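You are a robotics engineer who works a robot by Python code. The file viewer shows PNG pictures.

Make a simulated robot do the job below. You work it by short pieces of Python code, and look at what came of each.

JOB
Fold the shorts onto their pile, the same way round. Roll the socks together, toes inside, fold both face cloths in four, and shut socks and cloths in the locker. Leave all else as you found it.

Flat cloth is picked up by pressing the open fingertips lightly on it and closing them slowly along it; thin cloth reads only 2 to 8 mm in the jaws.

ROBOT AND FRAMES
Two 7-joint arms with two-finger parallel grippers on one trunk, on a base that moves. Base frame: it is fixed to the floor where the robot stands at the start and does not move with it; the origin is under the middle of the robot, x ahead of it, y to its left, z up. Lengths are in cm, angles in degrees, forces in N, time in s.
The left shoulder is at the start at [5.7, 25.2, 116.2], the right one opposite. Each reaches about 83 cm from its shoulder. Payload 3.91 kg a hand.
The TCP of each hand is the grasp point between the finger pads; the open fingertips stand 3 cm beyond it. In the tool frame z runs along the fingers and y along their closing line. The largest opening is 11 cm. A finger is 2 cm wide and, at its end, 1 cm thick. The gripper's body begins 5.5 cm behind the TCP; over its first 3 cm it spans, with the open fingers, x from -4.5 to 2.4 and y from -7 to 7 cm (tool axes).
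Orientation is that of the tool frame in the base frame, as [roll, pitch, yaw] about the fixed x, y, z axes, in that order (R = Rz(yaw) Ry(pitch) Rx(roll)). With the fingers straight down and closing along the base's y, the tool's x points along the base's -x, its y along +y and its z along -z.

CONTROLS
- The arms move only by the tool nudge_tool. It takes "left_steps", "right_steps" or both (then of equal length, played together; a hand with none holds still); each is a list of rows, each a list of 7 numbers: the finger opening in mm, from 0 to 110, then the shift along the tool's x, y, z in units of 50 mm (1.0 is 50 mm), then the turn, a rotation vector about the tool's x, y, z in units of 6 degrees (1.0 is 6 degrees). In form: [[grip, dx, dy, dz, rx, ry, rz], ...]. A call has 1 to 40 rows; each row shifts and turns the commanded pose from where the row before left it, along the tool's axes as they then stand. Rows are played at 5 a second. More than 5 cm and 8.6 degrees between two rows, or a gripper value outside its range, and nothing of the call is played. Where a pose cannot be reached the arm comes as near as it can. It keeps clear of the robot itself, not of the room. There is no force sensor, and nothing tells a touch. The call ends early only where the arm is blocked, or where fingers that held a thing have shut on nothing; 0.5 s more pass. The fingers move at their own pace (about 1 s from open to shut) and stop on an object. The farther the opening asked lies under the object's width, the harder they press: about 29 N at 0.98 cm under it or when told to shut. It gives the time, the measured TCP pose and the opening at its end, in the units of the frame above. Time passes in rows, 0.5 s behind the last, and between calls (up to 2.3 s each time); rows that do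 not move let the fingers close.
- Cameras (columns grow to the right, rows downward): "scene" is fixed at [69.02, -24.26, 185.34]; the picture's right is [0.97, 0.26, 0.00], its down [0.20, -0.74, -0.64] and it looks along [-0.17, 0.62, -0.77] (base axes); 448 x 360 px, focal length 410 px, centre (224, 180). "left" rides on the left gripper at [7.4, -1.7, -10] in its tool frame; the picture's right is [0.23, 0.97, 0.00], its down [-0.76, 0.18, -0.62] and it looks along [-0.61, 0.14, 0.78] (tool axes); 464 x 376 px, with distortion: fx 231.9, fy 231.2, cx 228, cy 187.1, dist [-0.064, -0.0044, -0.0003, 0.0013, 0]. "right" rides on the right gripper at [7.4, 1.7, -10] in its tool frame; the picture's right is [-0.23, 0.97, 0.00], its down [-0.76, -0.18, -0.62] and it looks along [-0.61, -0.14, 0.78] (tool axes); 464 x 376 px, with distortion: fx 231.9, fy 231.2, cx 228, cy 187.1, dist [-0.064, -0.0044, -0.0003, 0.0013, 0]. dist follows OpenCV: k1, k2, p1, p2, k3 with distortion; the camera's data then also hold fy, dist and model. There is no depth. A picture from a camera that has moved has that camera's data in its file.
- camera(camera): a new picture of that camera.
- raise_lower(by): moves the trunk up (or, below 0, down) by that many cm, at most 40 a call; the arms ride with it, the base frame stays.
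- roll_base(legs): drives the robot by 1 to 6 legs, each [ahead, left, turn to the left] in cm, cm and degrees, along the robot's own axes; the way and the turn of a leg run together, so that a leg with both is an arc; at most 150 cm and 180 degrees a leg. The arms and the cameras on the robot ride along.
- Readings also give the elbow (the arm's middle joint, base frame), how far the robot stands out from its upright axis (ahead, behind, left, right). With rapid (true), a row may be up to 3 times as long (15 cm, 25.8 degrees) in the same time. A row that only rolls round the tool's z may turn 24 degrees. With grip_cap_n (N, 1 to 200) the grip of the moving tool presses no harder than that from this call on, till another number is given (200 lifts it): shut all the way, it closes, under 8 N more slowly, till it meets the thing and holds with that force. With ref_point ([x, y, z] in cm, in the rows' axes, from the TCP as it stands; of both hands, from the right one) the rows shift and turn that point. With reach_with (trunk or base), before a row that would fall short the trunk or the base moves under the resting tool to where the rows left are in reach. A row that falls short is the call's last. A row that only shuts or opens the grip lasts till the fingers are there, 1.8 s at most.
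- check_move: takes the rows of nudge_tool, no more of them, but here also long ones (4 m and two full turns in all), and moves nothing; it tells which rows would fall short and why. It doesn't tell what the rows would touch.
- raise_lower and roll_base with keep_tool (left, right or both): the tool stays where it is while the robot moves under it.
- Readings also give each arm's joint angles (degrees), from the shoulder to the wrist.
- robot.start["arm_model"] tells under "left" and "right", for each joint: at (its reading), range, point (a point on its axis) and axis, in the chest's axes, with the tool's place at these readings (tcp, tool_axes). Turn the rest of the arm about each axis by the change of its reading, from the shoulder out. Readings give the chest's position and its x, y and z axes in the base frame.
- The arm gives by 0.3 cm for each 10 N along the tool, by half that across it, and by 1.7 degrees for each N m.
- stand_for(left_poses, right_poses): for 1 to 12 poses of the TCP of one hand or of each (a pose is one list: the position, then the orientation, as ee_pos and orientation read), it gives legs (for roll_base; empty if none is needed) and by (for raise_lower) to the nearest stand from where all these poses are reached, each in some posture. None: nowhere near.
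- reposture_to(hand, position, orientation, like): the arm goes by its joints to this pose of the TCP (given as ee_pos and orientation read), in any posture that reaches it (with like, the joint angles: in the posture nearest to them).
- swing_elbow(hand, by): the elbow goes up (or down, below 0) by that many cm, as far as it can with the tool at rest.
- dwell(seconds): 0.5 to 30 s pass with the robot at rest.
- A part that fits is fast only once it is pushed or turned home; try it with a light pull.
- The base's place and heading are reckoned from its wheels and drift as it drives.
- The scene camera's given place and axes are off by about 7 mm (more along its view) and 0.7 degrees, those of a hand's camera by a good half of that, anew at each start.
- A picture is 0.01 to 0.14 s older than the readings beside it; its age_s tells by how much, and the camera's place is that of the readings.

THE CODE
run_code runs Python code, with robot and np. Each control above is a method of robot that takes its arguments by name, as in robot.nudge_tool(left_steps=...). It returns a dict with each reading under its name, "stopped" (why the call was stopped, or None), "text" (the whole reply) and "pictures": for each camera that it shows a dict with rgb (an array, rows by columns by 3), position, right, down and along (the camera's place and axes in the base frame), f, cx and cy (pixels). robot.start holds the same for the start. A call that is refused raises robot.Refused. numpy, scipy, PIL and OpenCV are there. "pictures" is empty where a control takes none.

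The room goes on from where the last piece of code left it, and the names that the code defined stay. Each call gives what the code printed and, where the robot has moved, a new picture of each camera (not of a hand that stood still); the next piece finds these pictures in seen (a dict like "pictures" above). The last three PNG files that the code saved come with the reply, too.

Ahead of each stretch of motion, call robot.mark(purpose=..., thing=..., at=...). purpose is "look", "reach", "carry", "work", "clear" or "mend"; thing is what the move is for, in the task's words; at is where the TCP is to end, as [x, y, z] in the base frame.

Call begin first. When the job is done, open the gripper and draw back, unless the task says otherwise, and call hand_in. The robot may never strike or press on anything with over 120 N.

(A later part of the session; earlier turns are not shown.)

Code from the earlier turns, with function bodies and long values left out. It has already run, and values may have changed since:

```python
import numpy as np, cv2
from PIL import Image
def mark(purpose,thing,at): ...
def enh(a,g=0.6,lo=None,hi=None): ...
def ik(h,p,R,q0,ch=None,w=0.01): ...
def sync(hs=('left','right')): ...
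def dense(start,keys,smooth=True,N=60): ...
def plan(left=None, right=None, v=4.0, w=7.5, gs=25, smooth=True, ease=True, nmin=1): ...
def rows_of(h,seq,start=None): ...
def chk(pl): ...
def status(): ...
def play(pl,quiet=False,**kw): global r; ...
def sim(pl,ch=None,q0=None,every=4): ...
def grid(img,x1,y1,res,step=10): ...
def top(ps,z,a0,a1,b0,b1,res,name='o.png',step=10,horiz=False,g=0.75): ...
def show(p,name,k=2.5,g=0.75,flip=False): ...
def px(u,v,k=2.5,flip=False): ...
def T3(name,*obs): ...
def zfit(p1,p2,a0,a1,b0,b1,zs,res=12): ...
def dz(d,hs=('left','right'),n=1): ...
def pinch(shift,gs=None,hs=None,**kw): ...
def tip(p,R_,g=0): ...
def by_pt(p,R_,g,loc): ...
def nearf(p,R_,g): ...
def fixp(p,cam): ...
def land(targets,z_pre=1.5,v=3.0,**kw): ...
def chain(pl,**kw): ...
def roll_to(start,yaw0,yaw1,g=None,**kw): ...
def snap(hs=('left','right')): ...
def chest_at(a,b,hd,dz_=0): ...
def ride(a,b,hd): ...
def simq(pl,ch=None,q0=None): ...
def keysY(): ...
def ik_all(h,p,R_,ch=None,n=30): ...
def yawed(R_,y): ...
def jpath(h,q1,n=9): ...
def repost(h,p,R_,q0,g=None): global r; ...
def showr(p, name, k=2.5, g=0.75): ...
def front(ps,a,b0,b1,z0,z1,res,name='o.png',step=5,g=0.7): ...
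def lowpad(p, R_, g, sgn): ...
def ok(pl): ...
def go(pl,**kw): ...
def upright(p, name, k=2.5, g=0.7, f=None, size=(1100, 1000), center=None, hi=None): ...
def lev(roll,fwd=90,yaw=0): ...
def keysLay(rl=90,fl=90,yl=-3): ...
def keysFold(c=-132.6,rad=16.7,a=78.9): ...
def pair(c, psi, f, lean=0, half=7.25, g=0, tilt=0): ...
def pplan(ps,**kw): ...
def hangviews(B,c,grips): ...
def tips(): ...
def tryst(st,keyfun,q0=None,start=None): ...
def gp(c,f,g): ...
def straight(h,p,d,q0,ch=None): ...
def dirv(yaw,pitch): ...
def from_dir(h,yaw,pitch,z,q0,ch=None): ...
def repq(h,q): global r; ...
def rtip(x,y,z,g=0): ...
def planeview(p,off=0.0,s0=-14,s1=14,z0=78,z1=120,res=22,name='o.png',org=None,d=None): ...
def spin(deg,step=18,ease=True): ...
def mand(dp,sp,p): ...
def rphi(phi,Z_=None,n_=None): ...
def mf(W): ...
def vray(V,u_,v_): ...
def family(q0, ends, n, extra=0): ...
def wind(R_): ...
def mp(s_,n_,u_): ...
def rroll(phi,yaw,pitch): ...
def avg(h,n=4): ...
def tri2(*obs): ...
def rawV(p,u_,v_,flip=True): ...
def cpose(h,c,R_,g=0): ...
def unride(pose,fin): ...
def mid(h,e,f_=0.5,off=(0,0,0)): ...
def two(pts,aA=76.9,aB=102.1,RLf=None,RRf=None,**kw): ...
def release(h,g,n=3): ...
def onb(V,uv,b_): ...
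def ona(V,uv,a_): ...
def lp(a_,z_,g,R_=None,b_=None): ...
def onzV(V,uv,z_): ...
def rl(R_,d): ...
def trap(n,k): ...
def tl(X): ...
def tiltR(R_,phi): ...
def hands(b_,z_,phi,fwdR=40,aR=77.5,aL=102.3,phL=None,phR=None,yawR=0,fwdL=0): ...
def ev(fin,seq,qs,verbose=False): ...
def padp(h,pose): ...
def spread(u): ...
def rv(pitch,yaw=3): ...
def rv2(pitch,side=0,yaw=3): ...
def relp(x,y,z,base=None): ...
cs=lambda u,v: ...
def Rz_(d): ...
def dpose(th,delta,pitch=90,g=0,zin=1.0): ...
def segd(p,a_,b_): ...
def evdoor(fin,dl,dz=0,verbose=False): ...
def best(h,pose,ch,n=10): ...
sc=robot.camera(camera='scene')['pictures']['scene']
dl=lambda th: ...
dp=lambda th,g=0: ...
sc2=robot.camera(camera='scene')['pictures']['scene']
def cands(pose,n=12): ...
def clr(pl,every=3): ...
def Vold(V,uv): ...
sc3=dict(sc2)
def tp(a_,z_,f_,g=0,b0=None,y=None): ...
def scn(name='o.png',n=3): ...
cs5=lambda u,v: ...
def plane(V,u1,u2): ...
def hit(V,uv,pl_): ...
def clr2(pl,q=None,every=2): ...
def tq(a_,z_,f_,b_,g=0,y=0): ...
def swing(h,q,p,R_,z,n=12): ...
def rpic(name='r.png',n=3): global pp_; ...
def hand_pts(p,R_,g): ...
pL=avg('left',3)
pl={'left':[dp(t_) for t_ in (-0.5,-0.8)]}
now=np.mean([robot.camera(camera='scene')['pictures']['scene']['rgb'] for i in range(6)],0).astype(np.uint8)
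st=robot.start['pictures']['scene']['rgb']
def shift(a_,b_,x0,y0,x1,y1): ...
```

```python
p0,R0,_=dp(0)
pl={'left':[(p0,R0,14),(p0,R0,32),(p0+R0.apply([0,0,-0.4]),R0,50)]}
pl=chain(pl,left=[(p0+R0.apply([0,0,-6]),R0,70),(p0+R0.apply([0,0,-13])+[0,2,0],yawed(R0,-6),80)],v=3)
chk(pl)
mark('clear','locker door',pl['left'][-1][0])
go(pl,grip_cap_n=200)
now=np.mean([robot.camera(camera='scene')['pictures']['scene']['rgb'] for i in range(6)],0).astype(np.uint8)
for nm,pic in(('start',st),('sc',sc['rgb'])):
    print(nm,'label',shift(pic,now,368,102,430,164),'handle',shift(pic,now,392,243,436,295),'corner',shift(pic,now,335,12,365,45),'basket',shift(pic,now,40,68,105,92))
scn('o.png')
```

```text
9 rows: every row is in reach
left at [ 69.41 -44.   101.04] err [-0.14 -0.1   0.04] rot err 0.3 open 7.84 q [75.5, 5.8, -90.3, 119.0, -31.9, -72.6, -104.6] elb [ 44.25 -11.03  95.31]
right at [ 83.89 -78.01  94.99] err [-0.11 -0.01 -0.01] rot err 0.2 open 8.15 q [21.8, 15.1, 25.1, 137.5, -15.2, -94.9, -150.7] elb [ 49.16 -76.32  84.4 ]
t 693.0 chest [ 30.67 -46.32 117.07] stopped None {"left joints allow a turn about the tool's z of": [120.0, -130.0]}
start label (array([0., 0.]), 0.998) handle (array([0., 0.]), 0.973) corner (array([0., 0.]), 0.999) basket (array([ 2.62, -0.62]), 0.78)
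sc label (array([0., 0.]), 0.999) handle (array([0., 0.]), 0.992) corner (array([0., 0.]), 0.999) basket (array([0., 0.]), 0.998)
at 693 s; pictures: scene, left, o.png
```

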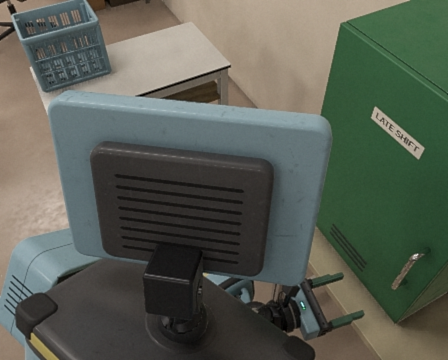

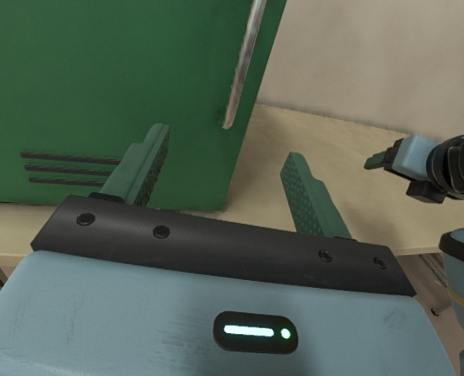

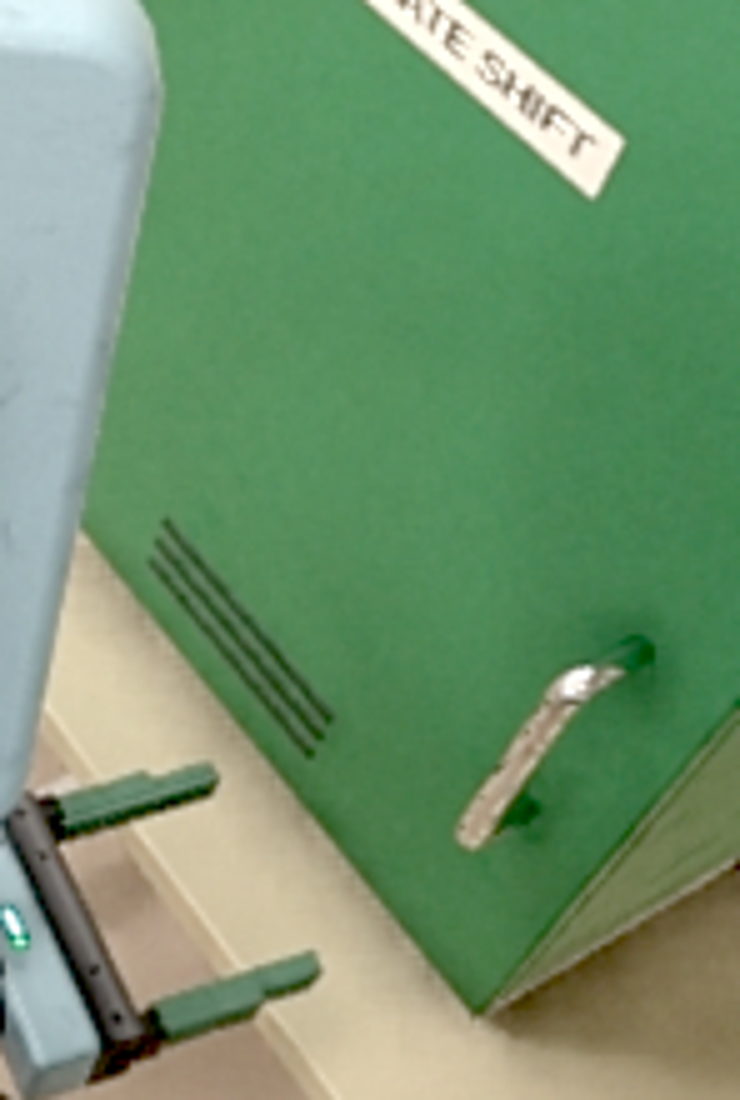

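```python
print('basket foot',shift(st,now,72,66,114,86),'basket rim',shift(st,now,8,8,24,30))
Image.fromarray(np.hstack([st[0:110,0:130],now[0:110,0:130]])).resize((1560,660),Image.BICUBIC).save('a.png')
```

```text
basket foot (array([0., 0.]), 0.996) basket rim (array([0., 0.]), 0.999)
at 693 s; pictures: a.png
```

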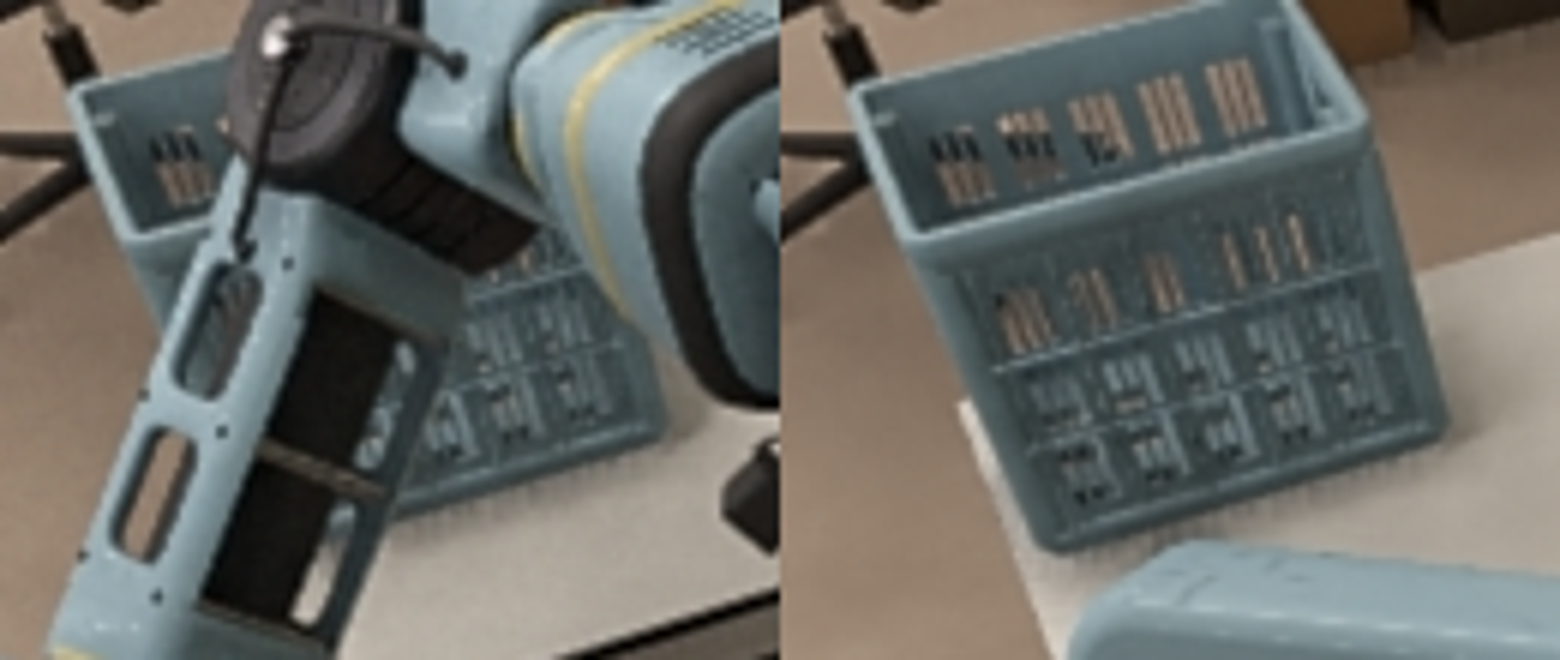

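Request:
hand_in()

```text
Handed in.
```

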